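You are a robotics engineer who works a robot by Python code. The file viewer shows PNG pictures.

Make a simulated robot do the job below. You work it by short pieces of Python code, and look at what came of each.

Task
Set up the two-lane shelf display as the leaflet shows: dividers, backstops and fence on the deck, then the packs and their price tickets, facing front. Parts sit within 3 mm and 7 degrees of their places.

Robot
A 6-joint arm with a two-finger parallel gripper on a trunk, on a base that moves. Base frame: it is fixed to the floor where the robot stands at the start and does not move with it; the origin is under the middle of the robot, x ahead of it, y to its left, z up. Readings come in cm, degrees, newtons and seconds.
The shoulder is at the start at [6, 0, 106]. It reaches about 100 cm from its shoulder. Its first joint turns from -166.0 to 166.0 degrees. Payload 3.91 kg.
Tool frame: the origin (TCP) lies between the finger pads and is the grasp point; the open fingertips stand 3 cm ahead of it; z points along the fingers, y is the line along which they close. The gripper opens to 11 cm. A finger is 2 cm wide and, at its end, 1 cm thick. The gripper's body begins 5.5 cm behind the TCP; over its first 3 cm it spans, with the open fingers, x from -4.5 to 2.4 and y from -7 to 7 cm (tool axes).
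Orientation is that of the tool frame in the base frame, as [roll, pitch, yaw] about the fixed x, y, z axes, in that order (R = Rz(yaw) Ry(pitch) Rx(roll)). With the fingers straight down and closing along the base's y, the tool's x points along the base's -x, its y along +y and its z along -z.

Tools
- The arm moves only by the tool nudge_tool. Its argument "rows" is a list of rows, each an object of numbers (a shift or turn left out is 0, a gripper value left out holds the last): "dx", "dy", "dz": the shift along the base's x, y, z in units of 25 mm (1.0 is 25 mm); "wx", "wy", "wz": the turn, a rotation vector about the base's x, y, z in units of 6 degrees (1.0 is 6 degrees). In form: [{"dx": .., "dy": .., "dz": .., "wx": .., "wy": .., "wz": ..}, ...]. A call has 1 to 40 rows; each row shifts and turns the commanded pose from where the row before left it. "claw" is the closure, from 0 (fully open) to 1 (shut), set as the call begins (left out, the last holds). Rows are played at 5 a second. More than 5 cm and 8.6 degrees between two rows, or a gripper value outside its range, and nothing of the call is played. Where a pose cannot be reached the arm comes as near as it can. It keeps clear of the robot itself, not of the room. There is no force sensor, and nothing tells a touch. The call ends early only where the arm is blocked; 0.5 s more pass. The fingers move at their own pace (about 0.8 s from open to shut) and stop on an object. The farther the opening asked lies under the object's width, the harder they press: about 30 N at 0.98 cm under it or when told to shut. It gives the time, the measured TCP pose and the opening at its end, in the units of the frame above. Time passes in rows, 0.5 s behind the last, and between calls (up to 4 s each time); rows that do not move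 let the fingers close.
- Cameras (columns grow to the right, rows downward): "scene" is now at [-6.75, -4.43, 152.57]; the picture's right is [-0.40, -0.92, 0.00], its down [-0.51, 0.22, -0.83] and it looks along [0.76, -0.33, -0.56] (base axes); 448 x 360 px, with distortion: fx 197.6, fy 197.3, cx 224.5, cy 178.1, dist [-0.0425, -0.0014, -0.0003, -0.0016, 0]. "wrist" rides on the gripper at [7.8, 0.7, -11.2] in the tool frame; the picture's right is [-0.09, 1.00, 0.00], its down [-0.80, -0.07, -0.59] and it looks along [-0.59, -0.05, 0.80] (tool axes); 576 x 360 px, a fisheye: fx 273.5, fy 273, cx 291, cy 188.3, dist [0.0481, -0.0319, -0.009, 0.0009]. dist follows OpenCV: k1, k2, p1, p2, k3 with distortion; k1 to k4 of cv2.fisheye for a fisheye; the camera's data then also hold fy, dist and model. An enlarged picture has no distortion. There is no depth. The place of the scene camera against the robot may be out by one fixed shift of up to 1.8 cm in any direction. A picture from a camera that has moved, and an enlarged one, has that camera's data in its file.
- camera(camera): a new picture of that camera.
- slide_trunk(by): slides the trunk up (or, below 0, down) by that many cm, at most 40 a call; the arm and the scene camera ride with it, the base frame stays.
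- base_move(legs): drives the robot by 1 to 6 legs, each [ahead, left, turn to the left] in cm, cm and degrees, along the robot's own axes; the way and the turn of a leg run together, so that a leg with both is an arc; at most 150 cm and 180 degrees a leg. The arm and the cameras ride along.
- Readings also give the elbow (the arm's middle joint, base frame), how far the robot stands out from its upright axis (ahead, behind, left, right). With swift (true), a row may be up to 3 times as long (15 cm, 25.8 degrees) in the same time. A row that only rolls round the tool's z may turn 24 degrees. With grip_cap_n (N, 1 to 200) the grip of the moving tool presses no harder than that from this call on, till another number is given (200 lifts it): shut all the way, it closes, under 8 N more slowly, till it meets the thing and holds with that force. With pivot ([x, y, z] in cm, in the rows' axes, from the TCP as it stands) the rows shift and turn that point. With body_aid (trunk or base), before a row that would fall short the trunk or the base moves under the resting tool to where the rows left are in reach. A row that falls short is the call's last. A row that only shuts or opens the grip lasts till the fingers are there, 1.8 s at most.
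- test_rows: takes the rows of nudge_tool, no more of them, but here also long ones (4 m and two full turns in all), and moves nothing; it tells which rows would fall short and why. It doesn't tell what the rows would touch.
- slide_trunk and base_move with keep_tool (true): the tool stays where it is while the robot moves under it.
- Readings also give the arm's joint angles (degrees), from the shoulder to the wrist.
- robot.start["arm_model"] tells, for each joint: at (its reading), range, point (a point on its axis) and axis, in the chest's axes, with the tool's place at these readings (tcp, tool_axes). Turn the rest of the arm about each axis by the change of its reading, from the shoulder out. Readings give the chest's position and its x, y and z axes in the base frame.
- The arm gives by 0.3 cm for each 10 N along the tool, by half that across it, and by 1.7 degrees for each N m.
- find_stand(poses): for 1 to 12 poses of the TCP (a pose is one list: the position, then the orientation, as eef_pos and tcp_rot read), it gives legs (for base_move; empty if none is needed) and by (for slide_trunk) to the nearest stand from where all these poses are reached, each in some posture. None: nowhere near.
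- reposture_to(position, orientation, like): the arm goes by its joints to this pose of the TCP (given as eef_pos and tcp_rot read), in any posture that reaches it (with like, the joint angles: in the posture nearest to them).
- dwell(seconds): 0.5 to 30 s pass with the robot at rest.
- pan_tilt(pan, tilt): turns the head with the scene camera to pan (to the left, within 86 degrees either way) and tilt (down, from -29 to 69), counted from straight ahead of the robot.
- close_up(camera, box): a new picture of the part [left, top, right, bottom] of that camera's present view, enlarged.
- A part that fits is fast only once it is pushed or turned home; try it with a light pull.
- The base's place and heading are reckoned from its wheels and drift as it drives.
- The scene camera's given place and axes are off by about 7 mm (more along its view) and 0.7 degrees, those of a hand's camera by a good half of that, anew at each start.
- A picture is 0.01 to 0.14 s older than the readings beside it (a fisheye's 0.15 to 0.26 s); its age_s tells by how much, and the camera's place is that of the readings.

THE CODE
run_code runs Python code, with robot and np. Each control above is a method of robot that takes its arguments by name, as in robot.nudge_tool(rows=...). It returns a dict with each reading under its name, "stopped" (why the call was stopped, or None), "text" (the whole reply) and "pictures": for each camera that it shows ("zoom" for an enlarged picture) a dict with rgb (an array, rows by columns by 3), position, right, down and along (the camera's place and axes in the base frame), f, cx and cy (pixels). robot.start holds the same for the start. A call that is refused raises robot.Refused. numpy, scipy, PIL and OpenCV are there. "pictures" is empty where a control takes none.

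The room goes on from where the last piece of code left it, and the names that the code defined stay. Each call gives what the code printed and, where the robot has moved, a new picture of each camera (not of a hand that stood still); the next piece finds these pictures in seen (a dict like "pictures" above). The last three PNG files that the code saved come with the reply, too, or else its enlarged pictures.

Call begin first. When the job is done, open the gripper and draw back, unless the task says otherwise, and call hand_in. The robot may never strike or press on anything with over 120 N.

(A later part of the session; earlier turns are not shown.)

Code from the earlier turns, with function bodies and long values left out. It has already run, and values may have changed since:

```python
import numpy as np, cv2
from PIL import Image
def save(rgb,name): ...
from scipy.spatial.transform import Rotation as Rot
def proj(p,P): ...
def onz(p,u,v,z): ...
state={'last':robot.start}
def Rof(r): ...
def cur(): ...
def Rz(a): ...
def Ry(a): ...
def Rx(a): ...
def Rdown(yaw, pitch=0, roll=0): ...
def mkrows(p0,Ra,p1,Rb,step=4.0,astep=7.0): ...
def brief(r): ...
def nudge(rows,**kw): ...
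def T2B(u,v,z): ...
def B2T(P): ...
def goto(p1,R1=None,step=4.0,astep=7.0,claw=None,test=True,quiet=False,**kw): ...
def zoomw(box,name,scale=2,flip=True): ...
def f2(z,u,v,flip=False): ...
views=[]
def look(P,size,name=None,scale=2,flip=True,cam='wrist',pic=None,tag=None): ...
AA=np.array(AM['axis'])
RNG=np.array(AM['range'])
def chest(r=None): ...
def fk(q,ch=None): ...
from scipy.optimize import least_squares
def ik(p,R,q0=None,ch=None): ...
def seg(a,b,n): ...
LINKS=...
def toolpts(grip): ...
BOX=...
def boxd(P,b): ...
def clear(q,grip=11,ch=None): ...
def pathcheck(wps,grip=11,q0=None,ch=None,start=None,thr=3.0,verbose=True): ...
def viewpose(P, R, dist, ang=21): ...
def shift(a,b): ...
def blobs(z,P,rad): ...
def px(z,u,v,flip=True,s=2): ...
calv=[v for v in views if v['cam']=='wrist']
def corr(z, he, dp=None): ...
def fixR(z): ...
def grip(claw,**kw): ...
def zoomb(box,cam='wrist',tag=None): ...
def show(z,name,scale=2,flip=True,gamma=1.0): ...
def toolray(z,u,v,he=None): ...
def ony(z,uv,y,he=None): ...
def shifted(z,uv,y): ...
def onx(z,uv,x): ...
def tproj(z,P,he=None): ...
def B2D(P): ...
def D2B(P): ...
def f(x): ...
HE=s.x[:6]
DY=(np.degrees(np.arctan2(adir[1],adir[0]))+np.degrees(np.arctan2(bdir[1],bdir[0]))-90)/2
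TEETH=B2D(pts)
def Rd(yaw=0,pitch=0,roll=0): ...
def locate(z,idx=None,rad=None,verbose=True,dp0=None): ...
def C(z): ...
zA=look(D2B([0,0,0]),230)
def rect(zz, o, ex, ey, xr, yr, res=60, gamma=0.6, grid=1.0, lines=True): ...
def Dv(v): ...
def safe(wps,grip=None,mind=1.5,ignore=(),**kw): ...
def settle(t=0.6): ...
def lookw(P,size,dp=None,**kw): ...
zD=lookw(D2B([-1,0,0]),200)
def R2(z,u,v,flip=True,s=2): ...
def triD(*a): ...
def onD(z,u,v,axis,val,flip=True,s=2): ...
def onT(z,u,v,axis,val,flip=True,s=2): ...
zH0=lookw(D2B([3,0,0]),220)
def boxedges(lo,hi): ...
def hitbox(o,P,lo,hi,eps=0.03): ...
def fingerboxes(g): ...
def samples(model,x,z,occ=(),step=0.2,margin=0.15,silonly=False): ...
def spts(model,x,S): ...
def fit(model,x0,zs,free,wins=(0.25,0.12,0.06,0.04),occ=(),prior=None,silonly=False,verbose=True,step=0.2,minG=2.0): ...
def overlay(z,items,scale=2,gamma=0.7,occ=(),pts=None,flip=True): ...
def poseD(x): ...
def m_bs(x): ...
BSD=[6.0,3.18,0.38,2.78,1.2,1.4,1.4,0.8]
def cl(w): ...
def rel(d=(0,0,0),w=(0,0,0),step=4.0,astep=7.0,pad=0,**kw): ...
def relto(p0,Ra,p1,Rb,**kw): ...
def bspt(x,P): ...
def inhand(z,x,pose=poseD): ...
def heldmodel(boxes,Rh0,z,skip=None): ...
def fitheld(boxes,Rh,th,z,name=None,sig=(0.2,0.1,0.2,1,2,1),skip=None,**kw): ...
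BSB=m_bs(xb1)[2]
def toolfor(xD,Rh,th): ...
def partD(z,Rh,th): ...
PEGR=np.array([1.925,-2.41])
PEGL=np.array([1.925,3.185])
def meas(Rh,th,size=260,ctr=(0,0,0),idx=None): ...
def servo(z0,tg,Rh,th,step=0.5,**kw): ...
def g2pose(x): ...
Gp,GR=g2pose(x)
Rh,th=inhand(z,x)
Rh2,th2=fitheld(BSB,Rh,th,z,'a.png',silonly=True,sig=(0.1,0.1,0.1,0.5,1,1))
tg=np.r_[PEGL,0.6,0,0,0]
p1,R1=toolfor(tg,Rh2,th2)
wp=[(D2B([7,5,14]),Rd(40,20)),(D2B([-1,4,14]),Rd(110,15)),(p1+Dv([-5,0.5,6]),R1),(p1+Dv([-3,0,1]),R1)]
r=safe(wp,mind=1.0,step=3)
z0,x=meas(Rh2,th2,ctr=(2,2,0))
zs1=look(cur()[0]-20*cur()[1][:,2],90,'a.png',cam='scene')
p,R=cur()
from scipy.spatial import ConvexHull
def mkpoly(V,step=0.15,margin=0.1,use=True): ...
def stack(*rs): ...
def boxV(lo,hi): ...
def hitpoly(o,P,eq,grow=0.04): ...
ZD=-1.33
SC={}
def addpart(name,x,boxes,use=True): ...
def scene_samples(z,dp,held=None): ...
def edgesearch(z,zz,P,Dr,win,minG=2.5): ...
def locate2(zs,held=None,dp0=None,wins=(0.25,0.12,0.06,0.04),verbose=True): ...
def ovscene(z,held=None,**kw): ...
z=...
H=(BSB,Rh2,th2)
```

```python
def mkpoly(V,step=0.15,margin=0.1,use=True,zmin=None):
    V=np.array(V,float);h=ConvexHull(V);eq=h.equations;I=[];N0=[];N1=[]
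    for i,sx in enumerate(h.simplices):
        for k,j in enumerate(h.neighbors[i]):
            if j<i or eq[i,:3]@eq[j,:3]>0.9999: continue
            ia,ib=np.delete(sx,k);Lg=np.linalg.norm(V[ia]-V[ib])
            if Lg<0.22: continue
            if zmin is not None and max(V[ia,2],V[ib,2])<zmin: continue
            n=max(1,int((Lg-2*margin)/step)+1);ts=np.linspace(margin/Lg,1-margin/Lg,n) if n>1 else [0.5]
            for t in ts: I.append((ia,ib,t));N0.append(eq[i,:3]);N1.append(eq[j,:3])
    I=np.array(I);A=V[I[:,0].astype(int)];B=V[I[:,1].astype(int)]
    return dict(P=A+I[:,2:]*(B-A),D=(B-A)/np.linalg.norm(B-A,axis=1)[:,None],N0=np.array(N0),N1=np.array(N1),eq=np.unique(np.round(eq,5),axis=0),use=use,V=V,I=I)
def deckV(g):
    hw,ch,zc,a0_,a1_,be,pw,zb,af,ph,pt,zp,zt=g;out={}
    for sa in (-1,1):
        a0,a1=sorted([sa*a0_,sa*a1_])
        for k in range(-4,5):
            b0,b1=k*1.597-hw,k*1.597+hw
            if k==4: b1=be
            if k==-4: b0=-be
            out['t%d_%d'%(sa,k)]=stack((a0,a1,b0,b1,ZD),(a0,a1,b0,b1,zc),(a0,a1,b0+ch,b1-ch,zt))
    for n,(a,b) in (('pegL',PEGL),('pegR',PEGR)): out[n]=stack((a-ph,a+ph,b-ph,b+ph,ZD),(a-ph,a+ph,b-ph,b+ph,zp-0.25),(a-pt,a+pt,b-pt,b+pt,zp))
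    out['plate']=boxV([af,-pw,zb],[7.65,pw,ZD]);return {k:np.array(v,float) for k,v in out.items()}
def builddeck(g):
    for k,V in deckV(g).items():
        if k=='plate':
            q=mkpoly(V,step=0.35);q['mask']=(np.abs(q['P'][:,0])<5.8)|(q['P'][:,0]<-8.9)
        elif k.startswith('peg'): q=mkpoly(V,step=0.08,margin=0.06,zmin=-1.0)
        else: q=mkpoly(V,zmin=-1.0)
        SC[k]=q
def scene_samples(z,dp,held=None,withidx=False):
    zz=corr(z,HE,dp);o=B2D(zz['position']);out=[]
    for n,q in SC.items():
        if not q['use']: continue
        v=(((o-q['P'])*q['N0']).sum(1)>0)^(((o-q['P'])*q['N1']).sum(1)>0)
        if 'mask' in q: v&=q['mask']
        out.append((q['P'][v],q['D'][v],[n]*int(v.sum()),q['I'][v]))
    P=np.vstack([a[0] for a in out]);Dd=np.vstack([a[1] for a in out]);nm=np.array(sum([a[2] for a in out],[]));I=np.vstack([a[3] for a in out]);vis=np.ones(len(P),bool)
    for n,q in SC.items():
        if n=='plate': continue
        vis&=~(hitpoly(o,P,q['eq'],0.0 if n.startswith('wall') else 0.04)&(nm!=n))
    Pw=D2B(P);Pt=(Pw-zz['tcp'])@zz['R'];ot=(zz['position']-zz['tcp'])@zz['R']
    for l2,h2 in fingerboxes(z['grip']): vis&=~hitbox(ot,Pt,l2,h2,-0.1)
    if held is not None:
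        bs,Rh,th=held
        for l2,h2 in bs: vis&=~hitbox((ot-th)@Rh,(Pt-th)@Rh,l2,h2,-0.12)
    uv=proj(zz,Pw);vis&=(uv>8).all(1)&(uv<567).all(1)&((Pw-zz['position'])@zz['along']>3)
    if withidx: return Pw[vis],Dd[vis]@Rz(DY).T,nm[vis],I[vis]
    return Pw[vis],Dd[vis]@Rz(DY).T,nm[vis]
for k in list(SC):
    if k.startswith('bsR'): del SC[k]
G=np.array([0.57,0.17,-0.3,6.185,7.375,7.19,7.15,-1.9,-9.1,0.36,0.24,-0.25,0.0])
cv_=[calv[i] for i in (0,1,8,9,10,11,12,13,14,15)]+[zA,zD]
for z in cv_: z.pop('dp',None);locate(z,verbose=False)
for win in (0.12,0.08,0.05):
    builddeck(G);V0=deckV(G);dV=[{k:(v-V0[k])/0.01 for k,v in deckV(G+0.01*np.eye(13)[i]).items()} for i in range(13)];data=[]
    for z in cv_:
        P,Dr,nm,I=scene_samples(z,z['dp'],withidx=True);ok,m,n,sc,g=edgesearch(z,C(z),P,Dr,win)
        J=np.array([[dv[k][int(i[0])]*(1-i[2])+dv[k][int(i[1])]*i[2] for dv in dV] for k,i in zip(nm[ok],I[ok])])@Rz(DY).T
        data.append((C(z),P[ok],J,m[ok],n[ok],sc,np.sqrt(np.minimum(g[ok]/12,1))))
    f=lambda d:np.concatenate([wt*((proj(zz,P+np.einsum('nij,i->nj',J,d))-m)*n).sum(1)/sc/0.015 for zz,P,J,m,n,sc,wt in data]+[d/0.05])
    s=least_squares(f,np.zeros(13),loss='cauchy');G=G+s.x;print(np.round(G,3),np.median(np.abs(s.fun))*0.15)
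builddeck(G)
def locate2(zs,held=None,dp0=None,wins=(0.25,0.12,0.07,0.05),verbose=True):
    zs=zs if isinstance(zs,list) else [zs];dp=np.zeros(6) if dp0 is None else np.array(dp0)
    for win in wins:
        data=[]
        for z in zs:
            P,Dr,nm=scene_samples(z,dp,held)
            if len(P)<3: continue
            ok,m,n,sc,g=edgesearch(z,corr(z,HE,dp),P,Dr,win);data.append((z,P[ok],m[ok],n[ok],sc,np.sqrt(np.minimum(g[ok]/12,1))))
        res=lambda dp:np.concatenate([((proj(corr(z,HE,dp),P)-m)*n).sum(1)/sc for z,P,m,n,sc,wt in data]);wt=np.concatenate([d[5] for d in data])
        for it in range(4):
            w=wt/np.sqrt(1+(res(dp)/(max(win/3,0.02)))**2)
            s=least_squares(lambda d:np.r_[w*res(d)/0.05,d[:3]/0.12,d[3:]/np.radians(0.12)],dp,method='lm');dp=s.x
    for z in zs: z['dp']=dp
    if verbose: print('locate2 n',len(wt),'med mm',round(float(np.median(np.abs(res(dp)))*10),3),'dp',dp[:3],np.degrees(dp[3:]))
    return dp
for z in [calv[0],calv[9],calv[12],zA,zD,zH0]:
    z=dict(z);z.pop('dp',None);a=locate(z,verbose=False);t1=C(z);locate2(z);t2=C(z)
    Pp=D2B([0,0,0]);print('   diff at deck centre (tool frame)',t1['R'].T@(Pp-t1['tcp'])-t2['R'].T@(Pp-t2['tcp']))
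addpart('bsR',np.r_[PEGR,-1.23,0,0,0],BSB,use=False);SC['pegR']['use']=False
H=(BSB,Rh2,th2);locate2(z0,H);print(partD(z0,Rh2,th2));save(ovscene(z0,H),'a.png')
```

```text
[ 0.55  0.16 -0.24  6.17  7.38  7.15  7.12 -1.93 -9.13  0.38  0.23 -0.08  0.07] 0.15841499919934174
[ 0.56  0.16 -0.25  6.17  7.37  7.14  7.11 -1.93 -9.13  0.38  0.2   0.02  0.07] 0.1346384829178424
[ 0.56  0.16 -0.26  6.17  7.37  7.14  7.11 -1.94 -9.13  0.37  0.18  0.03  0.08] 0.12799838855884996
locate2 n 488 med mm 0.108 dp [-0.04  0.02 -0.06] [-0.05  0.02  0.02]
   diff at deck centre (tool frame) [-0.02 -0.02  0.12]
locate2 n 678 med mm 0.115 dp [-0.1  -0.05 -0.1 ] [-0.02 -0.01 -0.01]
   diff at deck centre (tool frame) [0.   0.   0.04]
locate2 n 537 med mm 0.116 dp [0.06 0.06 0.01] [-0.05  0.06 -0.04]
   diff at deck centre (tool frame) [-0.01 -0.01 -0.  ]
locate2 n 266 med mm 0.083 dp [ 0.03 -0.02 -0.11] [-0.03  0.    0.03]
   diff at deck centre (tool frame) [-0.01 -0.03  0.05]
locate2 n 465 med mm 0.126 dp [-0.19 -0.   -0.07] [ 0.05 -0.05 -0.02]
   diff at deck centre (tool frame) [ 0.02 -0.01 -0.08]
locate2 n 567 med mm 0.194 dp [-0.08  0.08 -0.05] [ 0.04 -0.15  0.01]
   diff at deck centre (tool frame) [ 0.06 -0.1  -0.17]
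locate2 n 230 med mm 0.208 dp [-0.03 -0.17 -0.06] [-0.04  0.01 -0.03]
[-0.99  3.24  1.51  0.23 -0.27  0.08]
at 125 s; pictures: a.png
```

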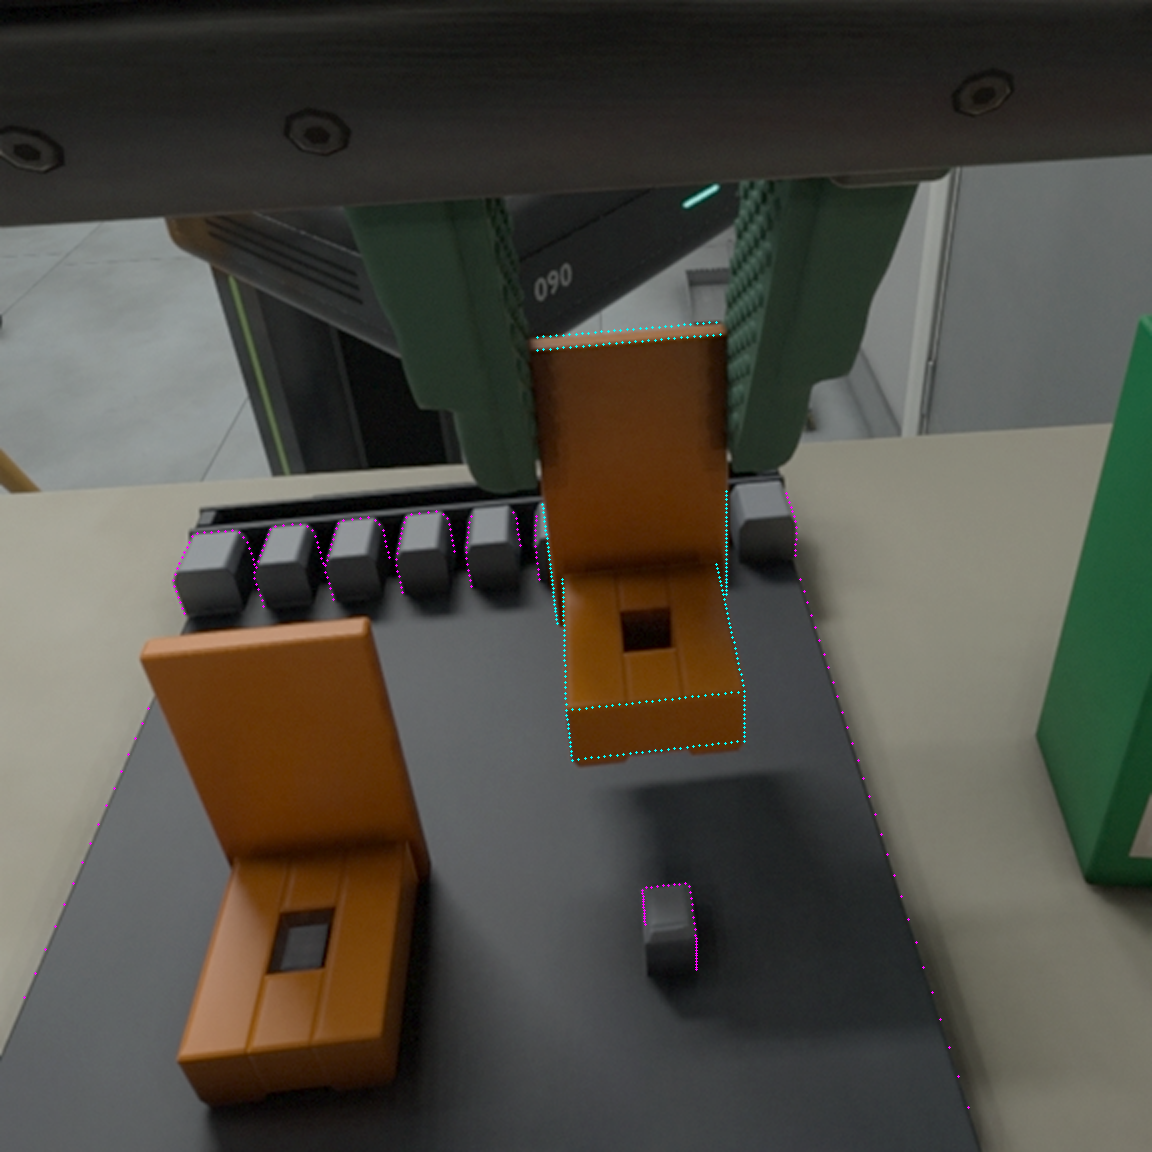

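```python
def meas2(H,boxes=((150,0,430,200),),save_to=None,refit=None):
    settle(0.5);zs=[zoomb(b) for b in boxes];locate2(zs,H);x=partD(zs[0],H[1],H[2]);print('  part at',x)
    if save_to: save(np.hstack([ovscene(z,H) for z in zs]),save_to)
    return zs[0],x
servo(z0,np.r_[PEGL,0.7,0,0,0],Rh2,th2,step=1.0)
z0,x=meas2(H,((230,0,480,130),(200,0,400,100)),'a.png')
```

```text
move D [ 2.94 -0.04 -0.81] turn D [-0.08  0.27 -0.23]
locate2 n 461 med mm 0.086 dp [ 0.13 -0.1  -0.07] [-0.17 -0.   -0.01]
  part at [ 1.89  3.24  0.74 -0.26 -0.13 -0.03]
at 127 s; pictures: scene, wrist
```

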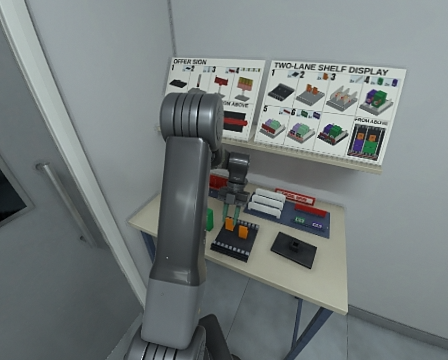

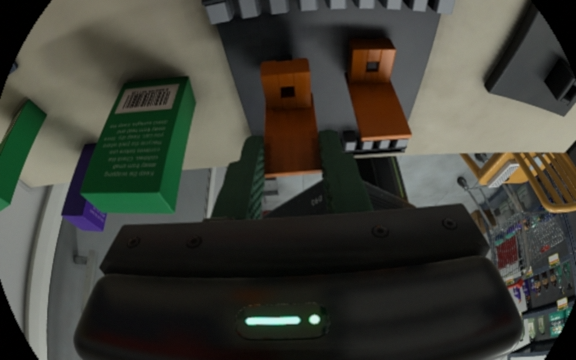

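```python
def save(rgb,name):
    im=Image.fromarray(np.asarray(rgb).astype(np.uint8))
    if max(im.size)>1700: k=1700/max(im.size);im=im.resize((int(im.width*k),int(im.height*k)),Image.LANCZOS)
    im.save(name)
servo(z0,np.r_[PEGL,0.25,0,0,0],Rh2,th2,step=0.3)
z0,x=meas2(H,((230,0,480,130),(200,0,400,100)),'a.png')
z=zoomb([250,20,430,170]);z['dp']=z0['dp']
xr=fit(m_bs,np.r_[PEGR,-1.23,0,0,0,BSD],[z],[0,1,3],silonly=True)
save(overlay(z,[(m_bs,xr),(heldmodel(BSB,Rh2,z),np.r_[th2,0,0,0])]),'b.png')
```

```text
move D [ 0.05 -0.07 -0.49] turn D [0.03 0.13 0.26]
locate2 n 403 med mm 0.087 dp [ 0.03 -0.13 -0.09] [-0.15  0.03 -0.04]
  part at [ 1.96  3.08  0.27  0.2   0.19 -0.  ]
fit n 86 med mm 0.088 x [1.889, -2.399, -1.23, -1.055, 0.0, 0.0, 6.0, 3.18, 0.38, 2.78, 1.2, 1.4, 1.4, 0.8] sd [0.01, 0.01, 0.28]
at 128 s; pictures: scene, wrist, a.png, b.png
```

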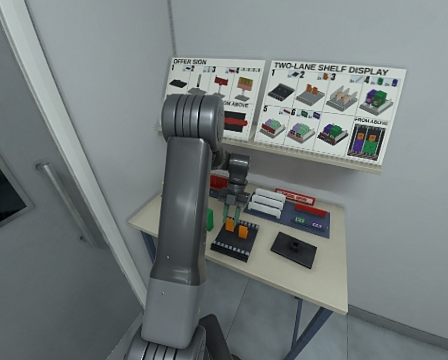

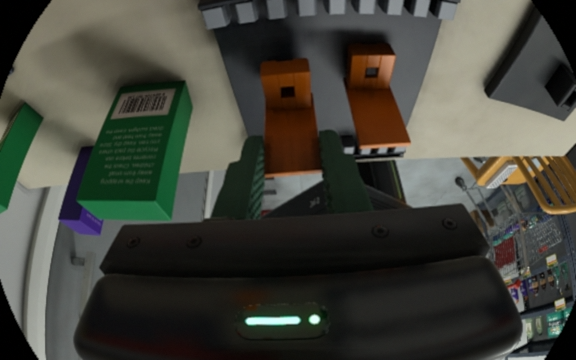

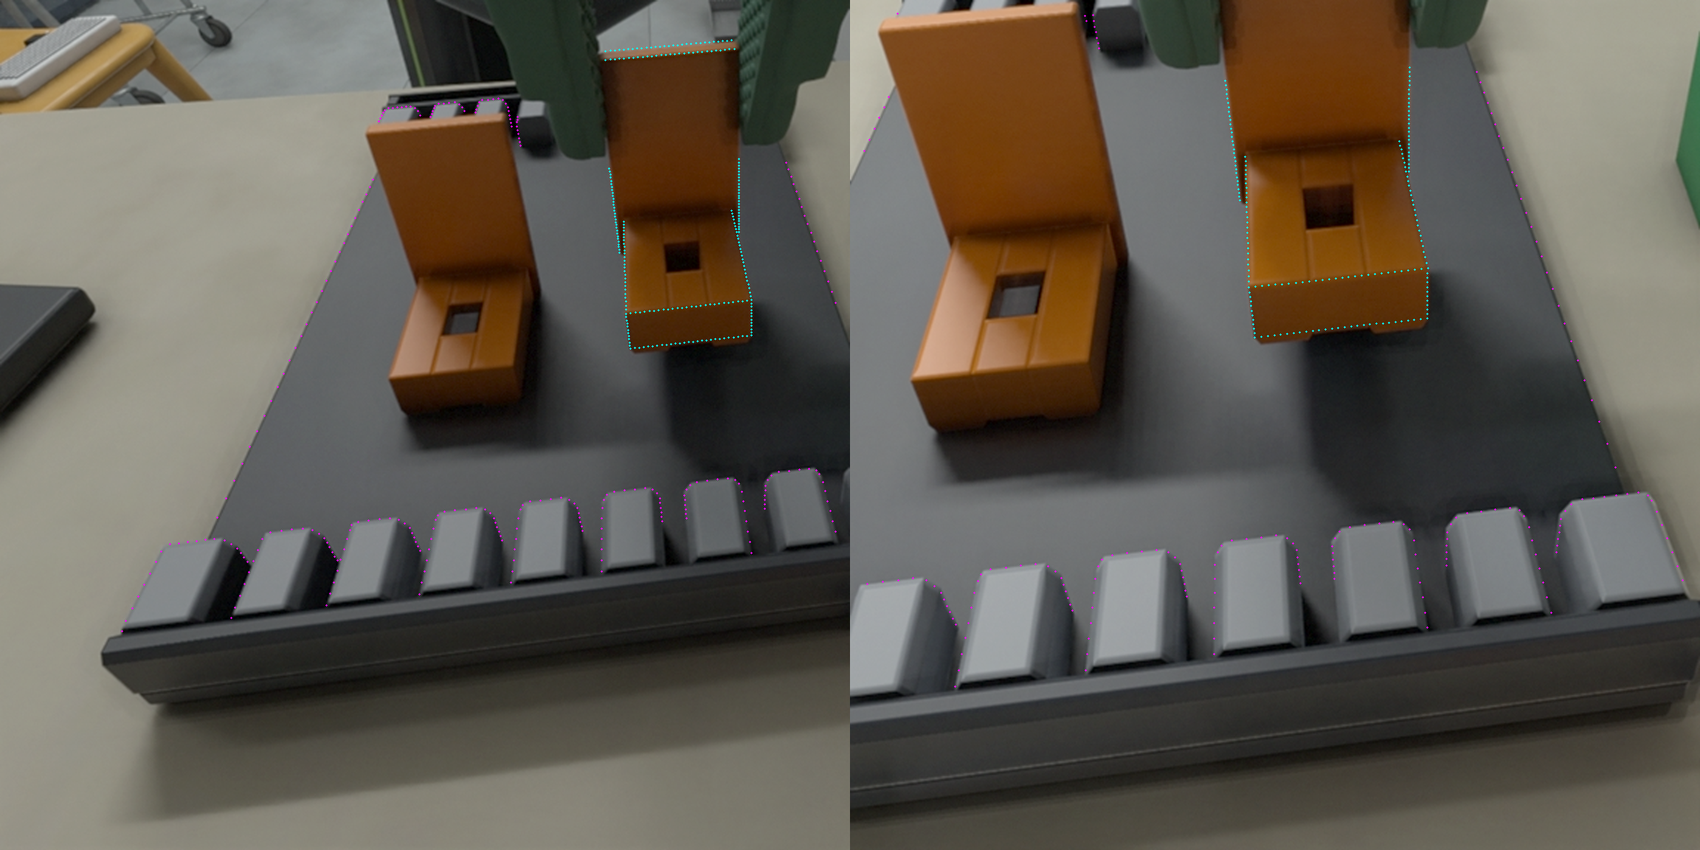

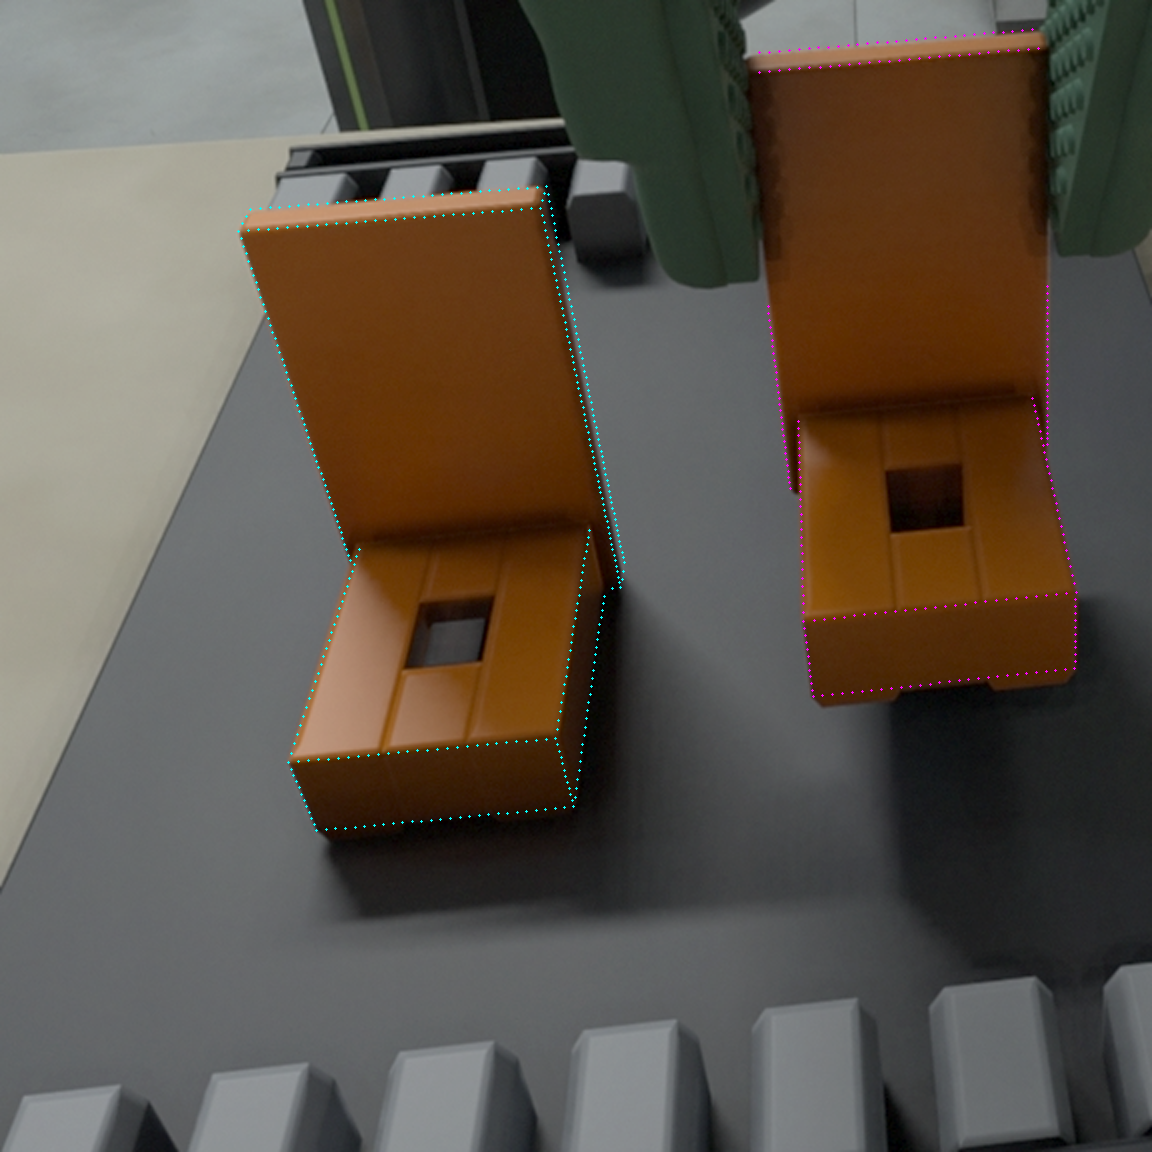

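```python
BX=((230,0,480,130),(200,0,400,100))
def shiftD(d,**kw): print('  shift',np.array(d));return rel(Dv(d),**kw)
shiftD([(PEGL[0]-x[0])*0.7,(PEGL[1]-x[1])*0.7,-0.3],step=0.2);z0,x=meas2(H,BX)
assert np.linalg.norm(x[:2]-PEGL)<0.12
shiftD([(PEGL[0]-x[0])*0.5,(PEGL[1]-x[1])*0.5,-0.6],step=0.2);z0,x=meas2(H,BX)
z=zoomb([220,45,360,185]);z['dp']=z0['dp'];a,b=fitheld(BSB,Rh2,th2,z,'a.png',silonly=True,sig=(0.1,0.1,0.1,0.5,1,1));print(th2)
```

```text
shift [-0.02  0.07 -0.3 ]
locate2 n 388 med mm 0.088 dp [ 0.06 -0.1  -0.15] [-0.12 -0.02 -0.06]
  part at [ 2.01  3.24 -0.07  0.22  0.24 -0.03]
  shift [-0.04 -0.03 -0.6 ]
locate2 n 367 med mm 0.082 dp [ 0.04 -0.14 -0.15] [-0.1   0.01  0.02]
  part at [ 1.89  3.22 -0.7   0.22  0.29  0.03]
fit n 80 med mm 0.078 x [3.378, -0.049, 5.991, -0.278, -4.401, 0.737] sd [0.02, 0.01, 0.07, 0.55, 1.26, 0.29]
[ 3.32 -0.05  5.99]
at 131 s; pictures: scene, wrist, a.png
```

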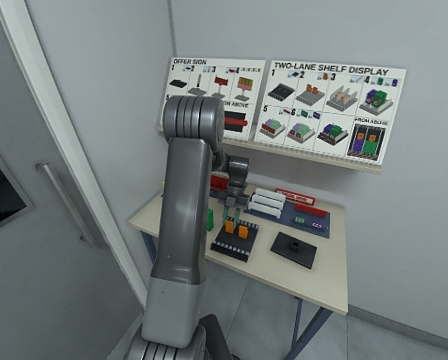

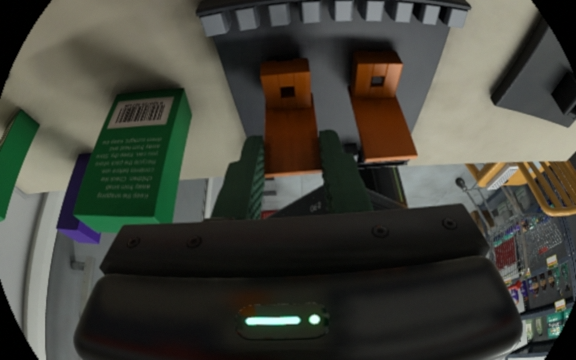

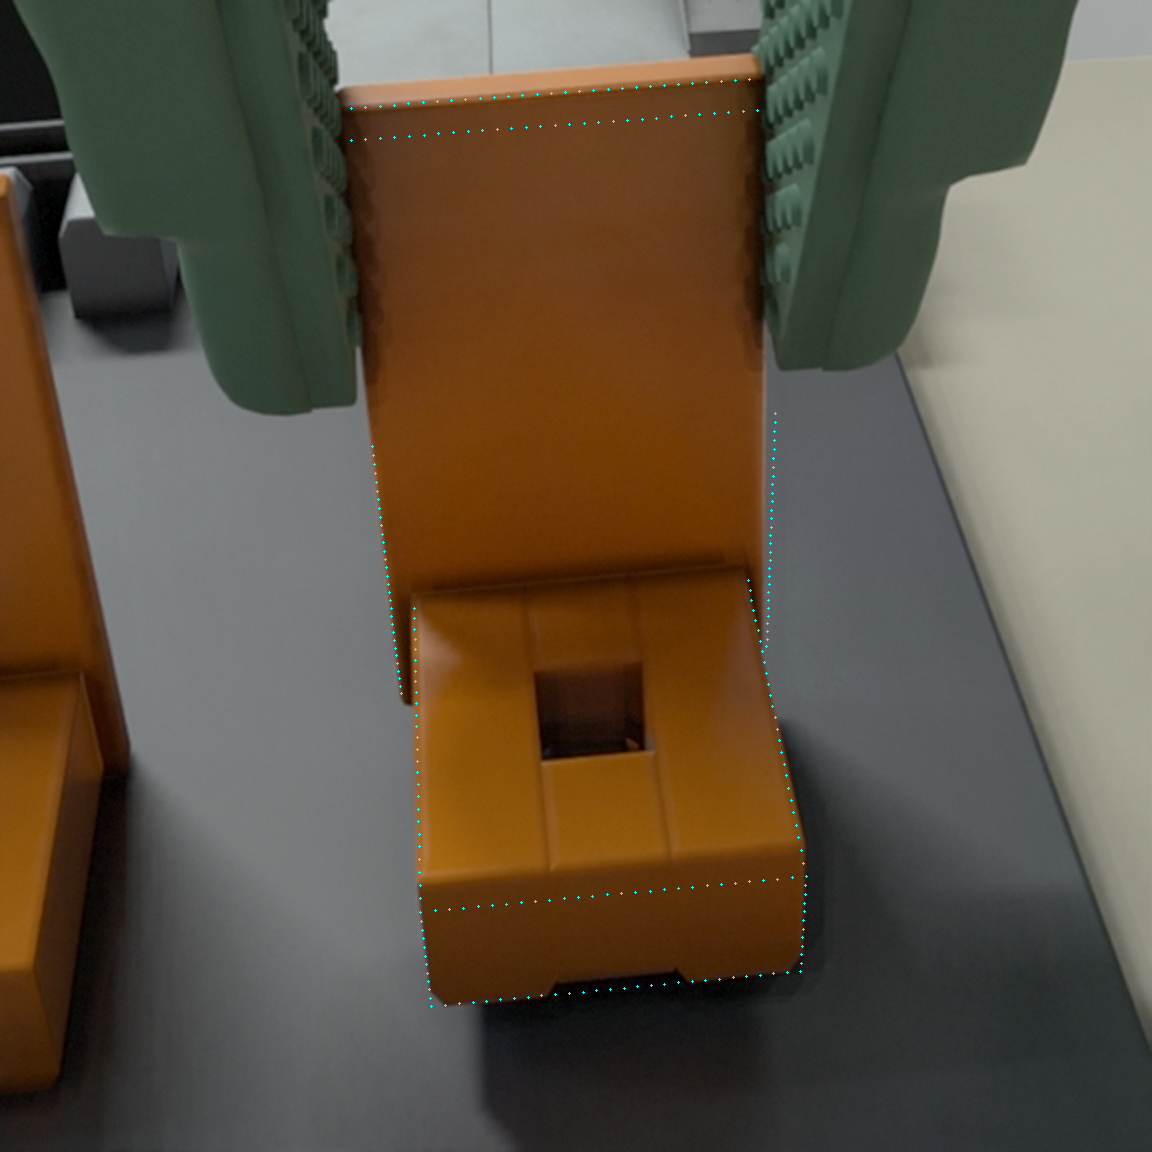

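```python
shiftD([0,0,-0.5],step=0.2);z0,x=meas2(H,BX)
shiftD([0,0,-0.4],step=0.2);z0,x=meas2(H,BX)
z=zoomb([220,45,360,185]);z['dp']=z0['dp'];save(overlay(z,[(heldmodel(BSB,Rh2,z),np.r_[th2,0,0,0])]),'a.png')
```

```text
shift [ 0.   0.  -0.5]
locate2 n 352 med mm 0.068 dp [-0.09 -0.19  0.03] [-0.12  0.03  0.02]
  part at [ 1.84  3.19 -1.23  0.16  0.05  0.16]
  shift [ 0.   0.  -0.4]
locate2 n 345 med mm 0.062 dp [-0.08 -0.19  0.03] [-0.13  0.07 -0.  ]
  part at [ 1.83  3.19 -1.24  0.13  0.16  0.14]
at 134 s; pictures: scene, wrist, a.png
```

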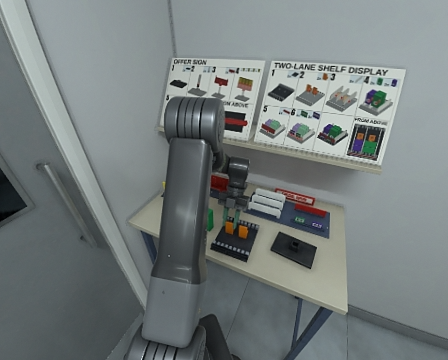

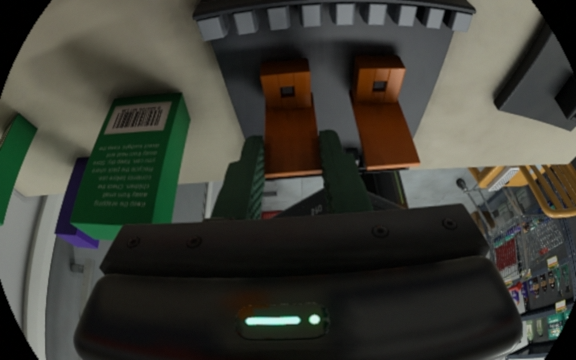

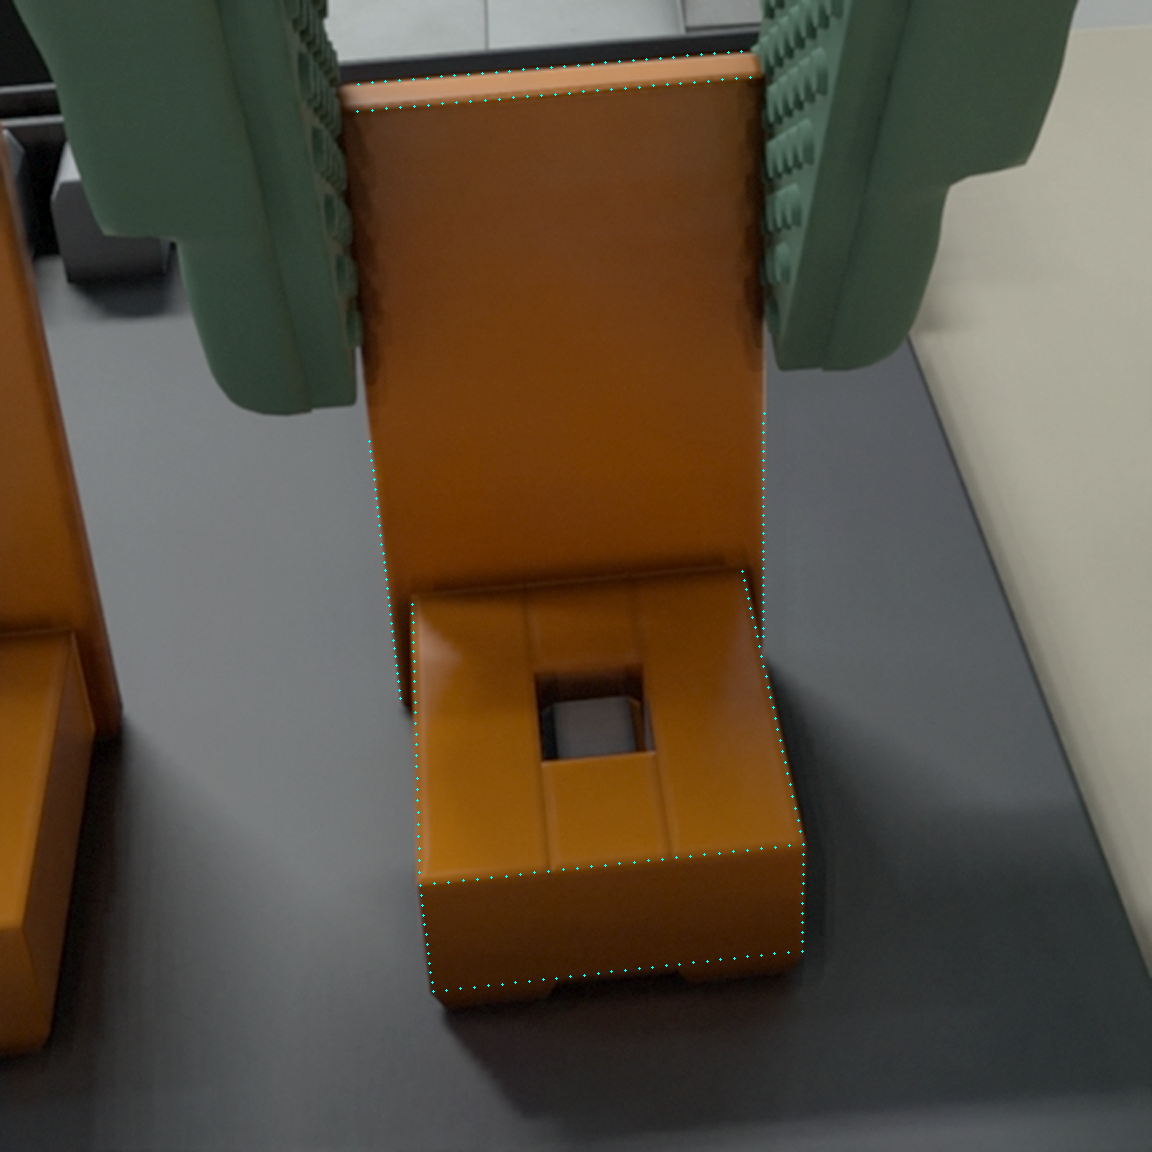

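```python
shiftD([0,0,0.35],step=0.2);r=grip(cl(4.2));shiftD([-1.0,0,3.0],step=1.2);shiftD([-5,0,4],step=2)
addpart('bsL',np.r_[PEGL,-1.23,0,0,0],BSB,use=False);SC['pegL']['use']=False
BOX['bsL']=([59.2,30.2,88],[62.5,33.6,94.8])
r=safe([(D2B([-1,0,15]),Rd(110,10)),(D2B([0,-4,16]),Rd(30,5))])
LINKS=[l for l in LINKS if l[0]!=5]+[(5,np.array([50.43,-11.15,28.18])+AA[5]*k,4.5) for k in (-2.5,-1.2,0,1.2,2.5)]+[(5,np.array([50.44,-11.15,23]),4.3)]
BOX['offer']=([90,-2,88],[93,17.5,93.2]);BOX['fence']=([82.5,-4,88],[85,10.2,93.1]);BOX['tickets']=([75,-3,88],[77,9.5,92.5]);BOX['signbase']=([54,-3,88],[67,14,92.5])
def chz(zc):
    cp,cR=chest();return np.array([cp[0],cp[1],zc]),np.eye(3)
def iks(p,R,ch):
    sols=[]
    for q4,q5 in ((0,60),(60,60),(-60,60),(90,90),(-90,90),(0,-40)):
        for q6 in (-120,0,120):
            q,e=ik(p,R,[45,30,0,80,q4,q5,q6],ch)
            q=(q+180)%360-180
            if e<0.05 and (q>=RNG[:,0]).all() and (q<=RNG[:,1]).all() and not any(np.abs(q-s).max()<1 for s in sols): sols.append(q)
    return sols
def report(p,R,zc,g=1.5,ign=('divs','table')):
    for q in iks(p,R,chz(zc)):
        c=clear(q,g,chz(zc));print('     z',zc,np.round(q).astype(int),{k:v for k,v in c.items() if v[0]<3 and k not in ign})
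for yaw,pit in ((90,40),(-90,-40),(90,-40),(-90,40)):
    R=Rd(yaw-2,pit);p=D2B([27.3,-7.4,2.6+1.5])-2*R[:,2];print('pick',yaw,pit)
    for zc in (80,92): report(p,R,zc)
for yaw,pit in ((0,40),(0,-40)):
    R=Rd(yaw,pit);p=D2B([0,0.8,2.6+1.5])-2*R[:,2];print('place',yaw,pit)
    for zc in (80,92,106,112): report(p,R,zc,ign=('bsL','bsR'))
```

```text
shift [0.   0.   0.35]
  shift [-1.  0.  3.]
  shift [-5  0  4]
q end [ 41.45  23.51   0.    93.32   2.43  58.62 -26.06] {}
t 140.9 pos [60.11, -24.25, 105.14] rot [179.9, 9.9, -116.4] grip 4.2 J [40.0, 26.2, 0.0, 90.0, 10.5, 66.6, -107.9] stopped None
t 143.6 pos [58.24, -27.56, 106.05] rot [179.9, 4.9, 163.4] grip 4.2 J [41.4, 23.6, 0.0, 93.2, 2.4, 58.8, -25.9] stopped None
pick 90 40
     z 92 [ 58  64   0  17  40 103 -92] {'shelf': (-2.0, 'L4'), 'wall': (2.8, 'T[-2.6, -6.5, -5.5]')}
     z 92 [  66   67    0   25 -142 -100   75] {'shelf': (1.3, 'L5'), 'wall': (2.8, 'T[-2.6, -6.5, -5.5]')}
pick -90 -40
     z 92 [ 58  64   0  17  40 103  88] {'shelf': (-2.0, 'L4'), 'wall': (2.8, 'T[2.6, 6.5, -5.5]')}
     z 92 [  66   67    0   25 -142 -100 -105] {'shelf': (1.3, 'L5'), 'wall': (2.8, 'T[2.6, 6.5, -5.5]')}
pick 90 -40
     z 80 [ 35  69   0   2 -43 113 -93] {'shelf': (1.2, 'L5'), 'wall': (2.7, 'T[-2.6, -6.5, -11.0]'), 'g1': (-1.4, 'L3'), 'red': (-1.2, 'L4'), 'prongR': (-0.0, 'L4'), 'deck': (0.6, 'L1'), 'bsR': (2.8, 'L3'), 'bsL': (-0.4, 'L3')}
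     z 92 [ 35  65   0  30 -39  95 -77] {'shelf': (1.3, 'L5'), 'wall': (2.7, 'T[-2.6, -6.5, -11.0]'), 'red': (2.7, 'L4'), 'prongR': (1.9, 'T[-2.6, 6.5, -11.0]')}
     z 92 [ 43  62   0  21 140 -98  90] {'shelf': (-2.0, 'L4'), 'wall': (2.7, 'T[-2.6, -6.5, -11.0]'), 'prongR': (1.9, 'T[-2.6, 6.5, -11.0]')}
pick -90 40
     z 80 [ 35  69   0   2 -43 113  87] {'shelf': (1.2, 'L5'), 'wall': (2.7, 'T[2.6, 6.5, -11.0]'), 'g1': (-1.4, 'L3'), 'red': (-1.1, 'L4'), 'p2': (2.5, 'T[8.8, 0.7, -12.5]'), 'prongR': (0.0, 'L4'), 'deck': (0.6, 'L1'), 'bsR': (2.9, 'L3'), 'bsL': (-0.4, 'L3')}
     z 92 [ 35  65   0  30 -39  95 103] {'shelf': (1.3, 'L5'), 'wall': (2.7, 'T[2.6, 6.5, -11.0]'), 'red': (2.7, 'L4'), 'p2': (2.5, 'T[8.8, 0.7, -12.5]'), 'prongR': (1.9, 'T[2.6, -6.5, -11.0]')}
     z 92 [ 43  62   0  21 140 -98 -90] {'shelf': (-2.0, 'L4'), 'wall': (2.7, 'T[2.6, 6.5, -11.0]'), 'p2': (2.5, 'T[8.8, 0.7, -12.5]'), 'prongR': (1.9, 'T[2.6, -6.5, -11.0]')}
place 0 40
     z 80 [ 29   0   0 104 -18  39  28] {'deck': (2.5, 'T[1.0, -1.8, 3.0]')}
     z 92 [ 32  10   0 121 -43  14  54] {'deck': (2.5, 'T[1.0, -1.8, 3.0]')}
     z 92 [  53   10    0  117 -164  -14  159] {'deck': (2.5, 'T[1.0, -1.8, 3.0]')}
     z 106 [ 41  28   0 112  91  -4 -87] {'deck': (2.5, 'T[1.0, -1.8, 3.0]')}
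     z 106 [  52   29    0  118  155    8 -159] {'deck': (2.5, 'T[1.0, -1.8, 3.0]')}
     z 112 [ 30  41   0 118  32 -20 -17] {'deck': (2.5, 'T[1.0, -1.8, 3.0]')}
place 0 -40
     z 92 [ 37  43   0  64   6 113  10] {'shelf': (1.9, 'L4'), 'deck': (2.5, 'T[-1.0, 1.8, 3.0]')}
     z 106 [37 53  0 70  6 96  8] {'shelf': (2.0, 'L4'), 'deck': (2.5, 'T[-1.0, 1.8, 3.0]')}
     z 112 [37 59  0 70  6 90  7] {'shelf': (1.7, 'L4'), 'deck': (2.5, 'T[-1.0, 1.8, 3.0]')}
at 144 s; pictures: scene, wrist
```

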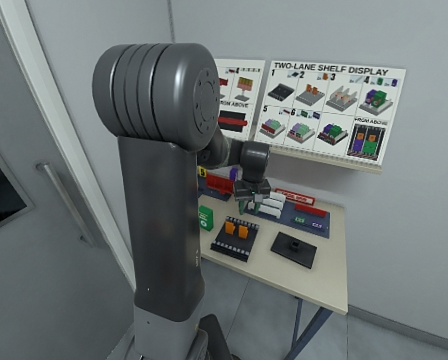

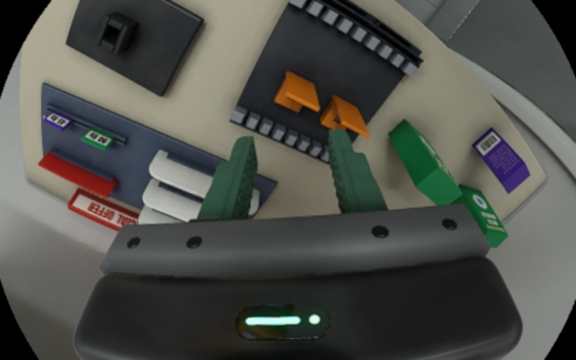

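```python
r=safe([(T2B(60,0,108),Rd(60,25))]);settle()
zs=look(D2B([0,0,0]),64,cam='scene')
def scorr(z,sp):
    o=dict(z);R=Rot.from_rotvec(sp[3:]).as_matrix()
    o['position']=np.array(z['position'])+sp[:3]
    for k in ('right','down','along'): o[k]=R@np.array(z[k])
    return o
b,mask=blobs(zs,D2B(TEETH),45);uv=proj(zs,D2B(TEETH))
best=max(((np.sum(np.linalg.norm(uv[:,None]+(bb-u)-b[None,:,:2],axis=2).min(1)<3),tuple(bb-u)) for bb in b[:,:2] for u in uv));print(best)
dd=np.linalg.norm(uv[:,None]+best[1]-b[None,:,:2],axis=2);okk=dd.min(1)<4;mm=b[dd.argmin(1),:2]
s=least_squares(lambda sp:np.r_[((proj(scorr(zs,sp),D2B(TEETH))-mm)[okk]/0.7).ravel(),sp[:3]/1.2,sp[3:]/np.radians(0.6)],np.zeros(6));SP=s.x;print(SP[:3],np.degrees(SP[3:]))
def armoverlay(name,size=170):
    p,R,Ts=fk(state['last']['joint angles']);z=look(p-22*R[:,2]+[0,5,0],size,cam='scene');zz=scorr(z,SP)
    im=cv2.resize((255*(z['rgb']/255.)**0.7).astype(np.uint8),None,fx=3,fy=3,interpolation=cv2.INTER_CUBIC)
    th=np.linspace(0,2*np.pi,40)
    for i,c,rr in LINKS:
        if i<4: continue
        P=Ts[i][0]@c+Ts[i][1];d=P-zz['position'];d/=np.linalg.norm(d);e1=np.cross(d,[0,0,1]);e1/=np.linalg.norm(e1);e2=np.cross(d,e1)
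        uv=(proj(zz,P+rr*(np.cos(th)[:,None]*e1+np.sin(th)[:,None]*e2))+.5)*3-.5
        cv2.polylines(im,[uv.astype(np.int32)],True,(255,255,0) if i==4 else (0,255,255),1)
    for c,rr in toolpts(state['last']['grip_width']):
        u,v=(proj(zz,p+R@np.array(c))[0]+.5)*3-.5;cv2.circle(im,(int(u),int(v)),max(2,int(rr*3*zz['f']/((p+R@np.array(c)-zz['position'])@zz['along']))),(255,0,255),1)
    save(im,name)
armoverlay('a.png')
```

```text
q end [  80.48   33.92    0.     72.82   25.68   76.46 -100.72] {}
t 146.2 pos [40.19, -44.39, 108.04] rot [179.8, 25.1, -166.7] grip 4.2 J [80.5, 33.7, 0.0, 73.1, 25.9, 76.4, -100.7] stopped None
(np.int64(2), (np.float64(72.90427984260174), np.float64(26.617899323497397)))
[1.17 2.4  1.38] [ 0.59 -0.63  0.56]
at 147 s; pictures: scene, wrist, a.png
```

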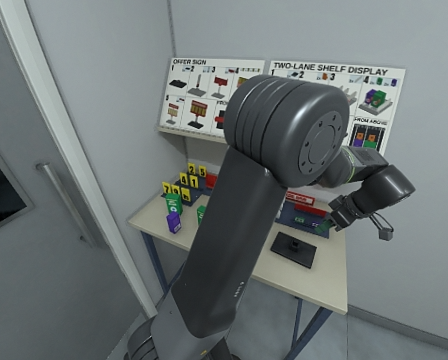

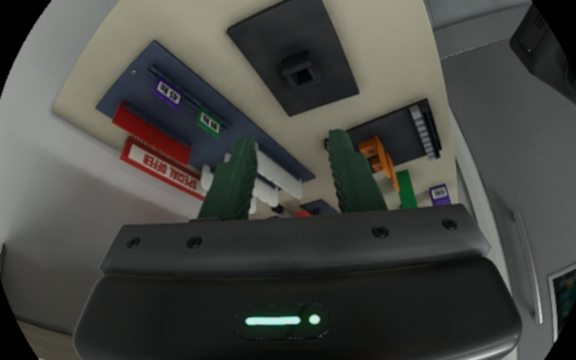

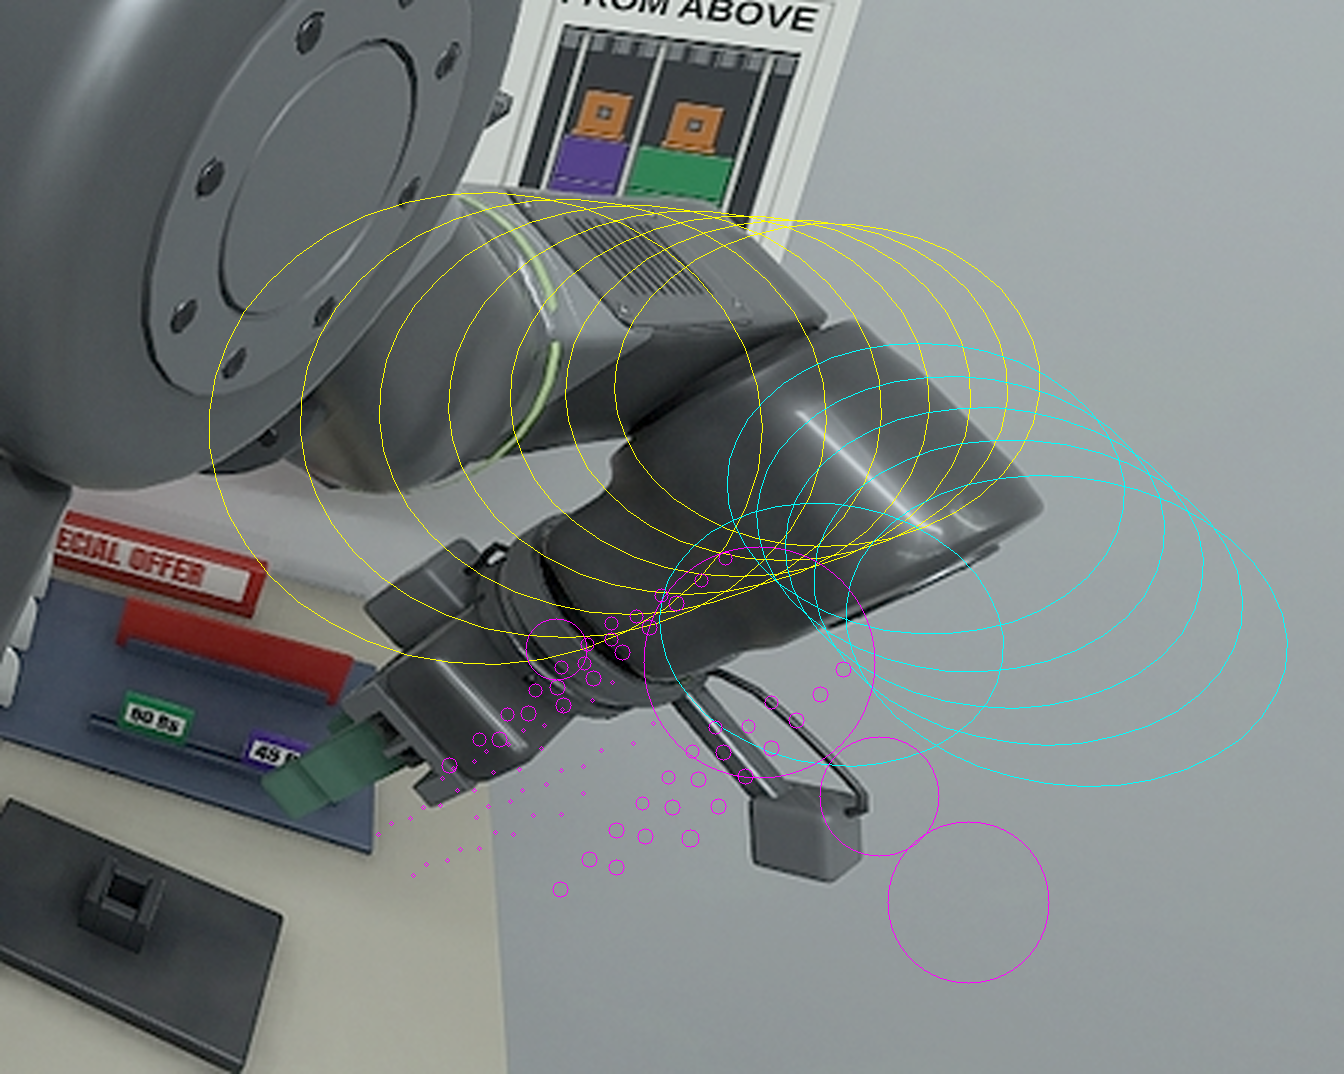

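```python
sv=[v for v in views if v['cam']=='scene'];print([(v['id'],round(v['f'])) for v in sv])
za=sv[1];zb=sv[-1];p,R=cur()
O=[(za,px(za,68,222,False),D2B([1.925,3.185,-0.1])),(za,px(za,658,180,False),D2B([6.78,-6.5,0.05])),(za,px(za,565,158,False),D2B([6.78,-4.8,0.05])),(za,px(za,484,133,False),D2B([6.78,-3.2,0.05])),
   (zb,px(zb,300,817,False,3),p+R@[1,-2.9,3]),(zb,px(zb,128,692,False,3),D2B([16.3,-20.35,2.2])),(zb,px(zb,124,598,False,3),D2B([24.1,-19.5,2.8]))]
s=least_squares(lambda sp:np.concatenate([(proj(scorr(z,sp),P)[0]-uv)/(z['f']/500) for z,uv,P in O]+[sp[:3]/1.2,sp[3:]/np.radians(0.6)]),np.zeros(6));SP=s.x;print(SP[:3],np.degrees(SP[3:]),s.fun)
armoverlay('a.png')
```

```text
[(1, 791), (50, 2170), (58, 976), (74, 1335), (75, 465)]
[-0.98 -4.8   7.65] [2.83 3.77 2.52] [ 2.24 -1.52 -2.54  0.99 -1.27  0.17 -0.71 -0.06  5.79 -6.21 -4.98  4.17  0.21  3.87 -0.82 -4.    6.38  4.72  6.28  4.2 ]
at 147 s; pictures: a.png
```

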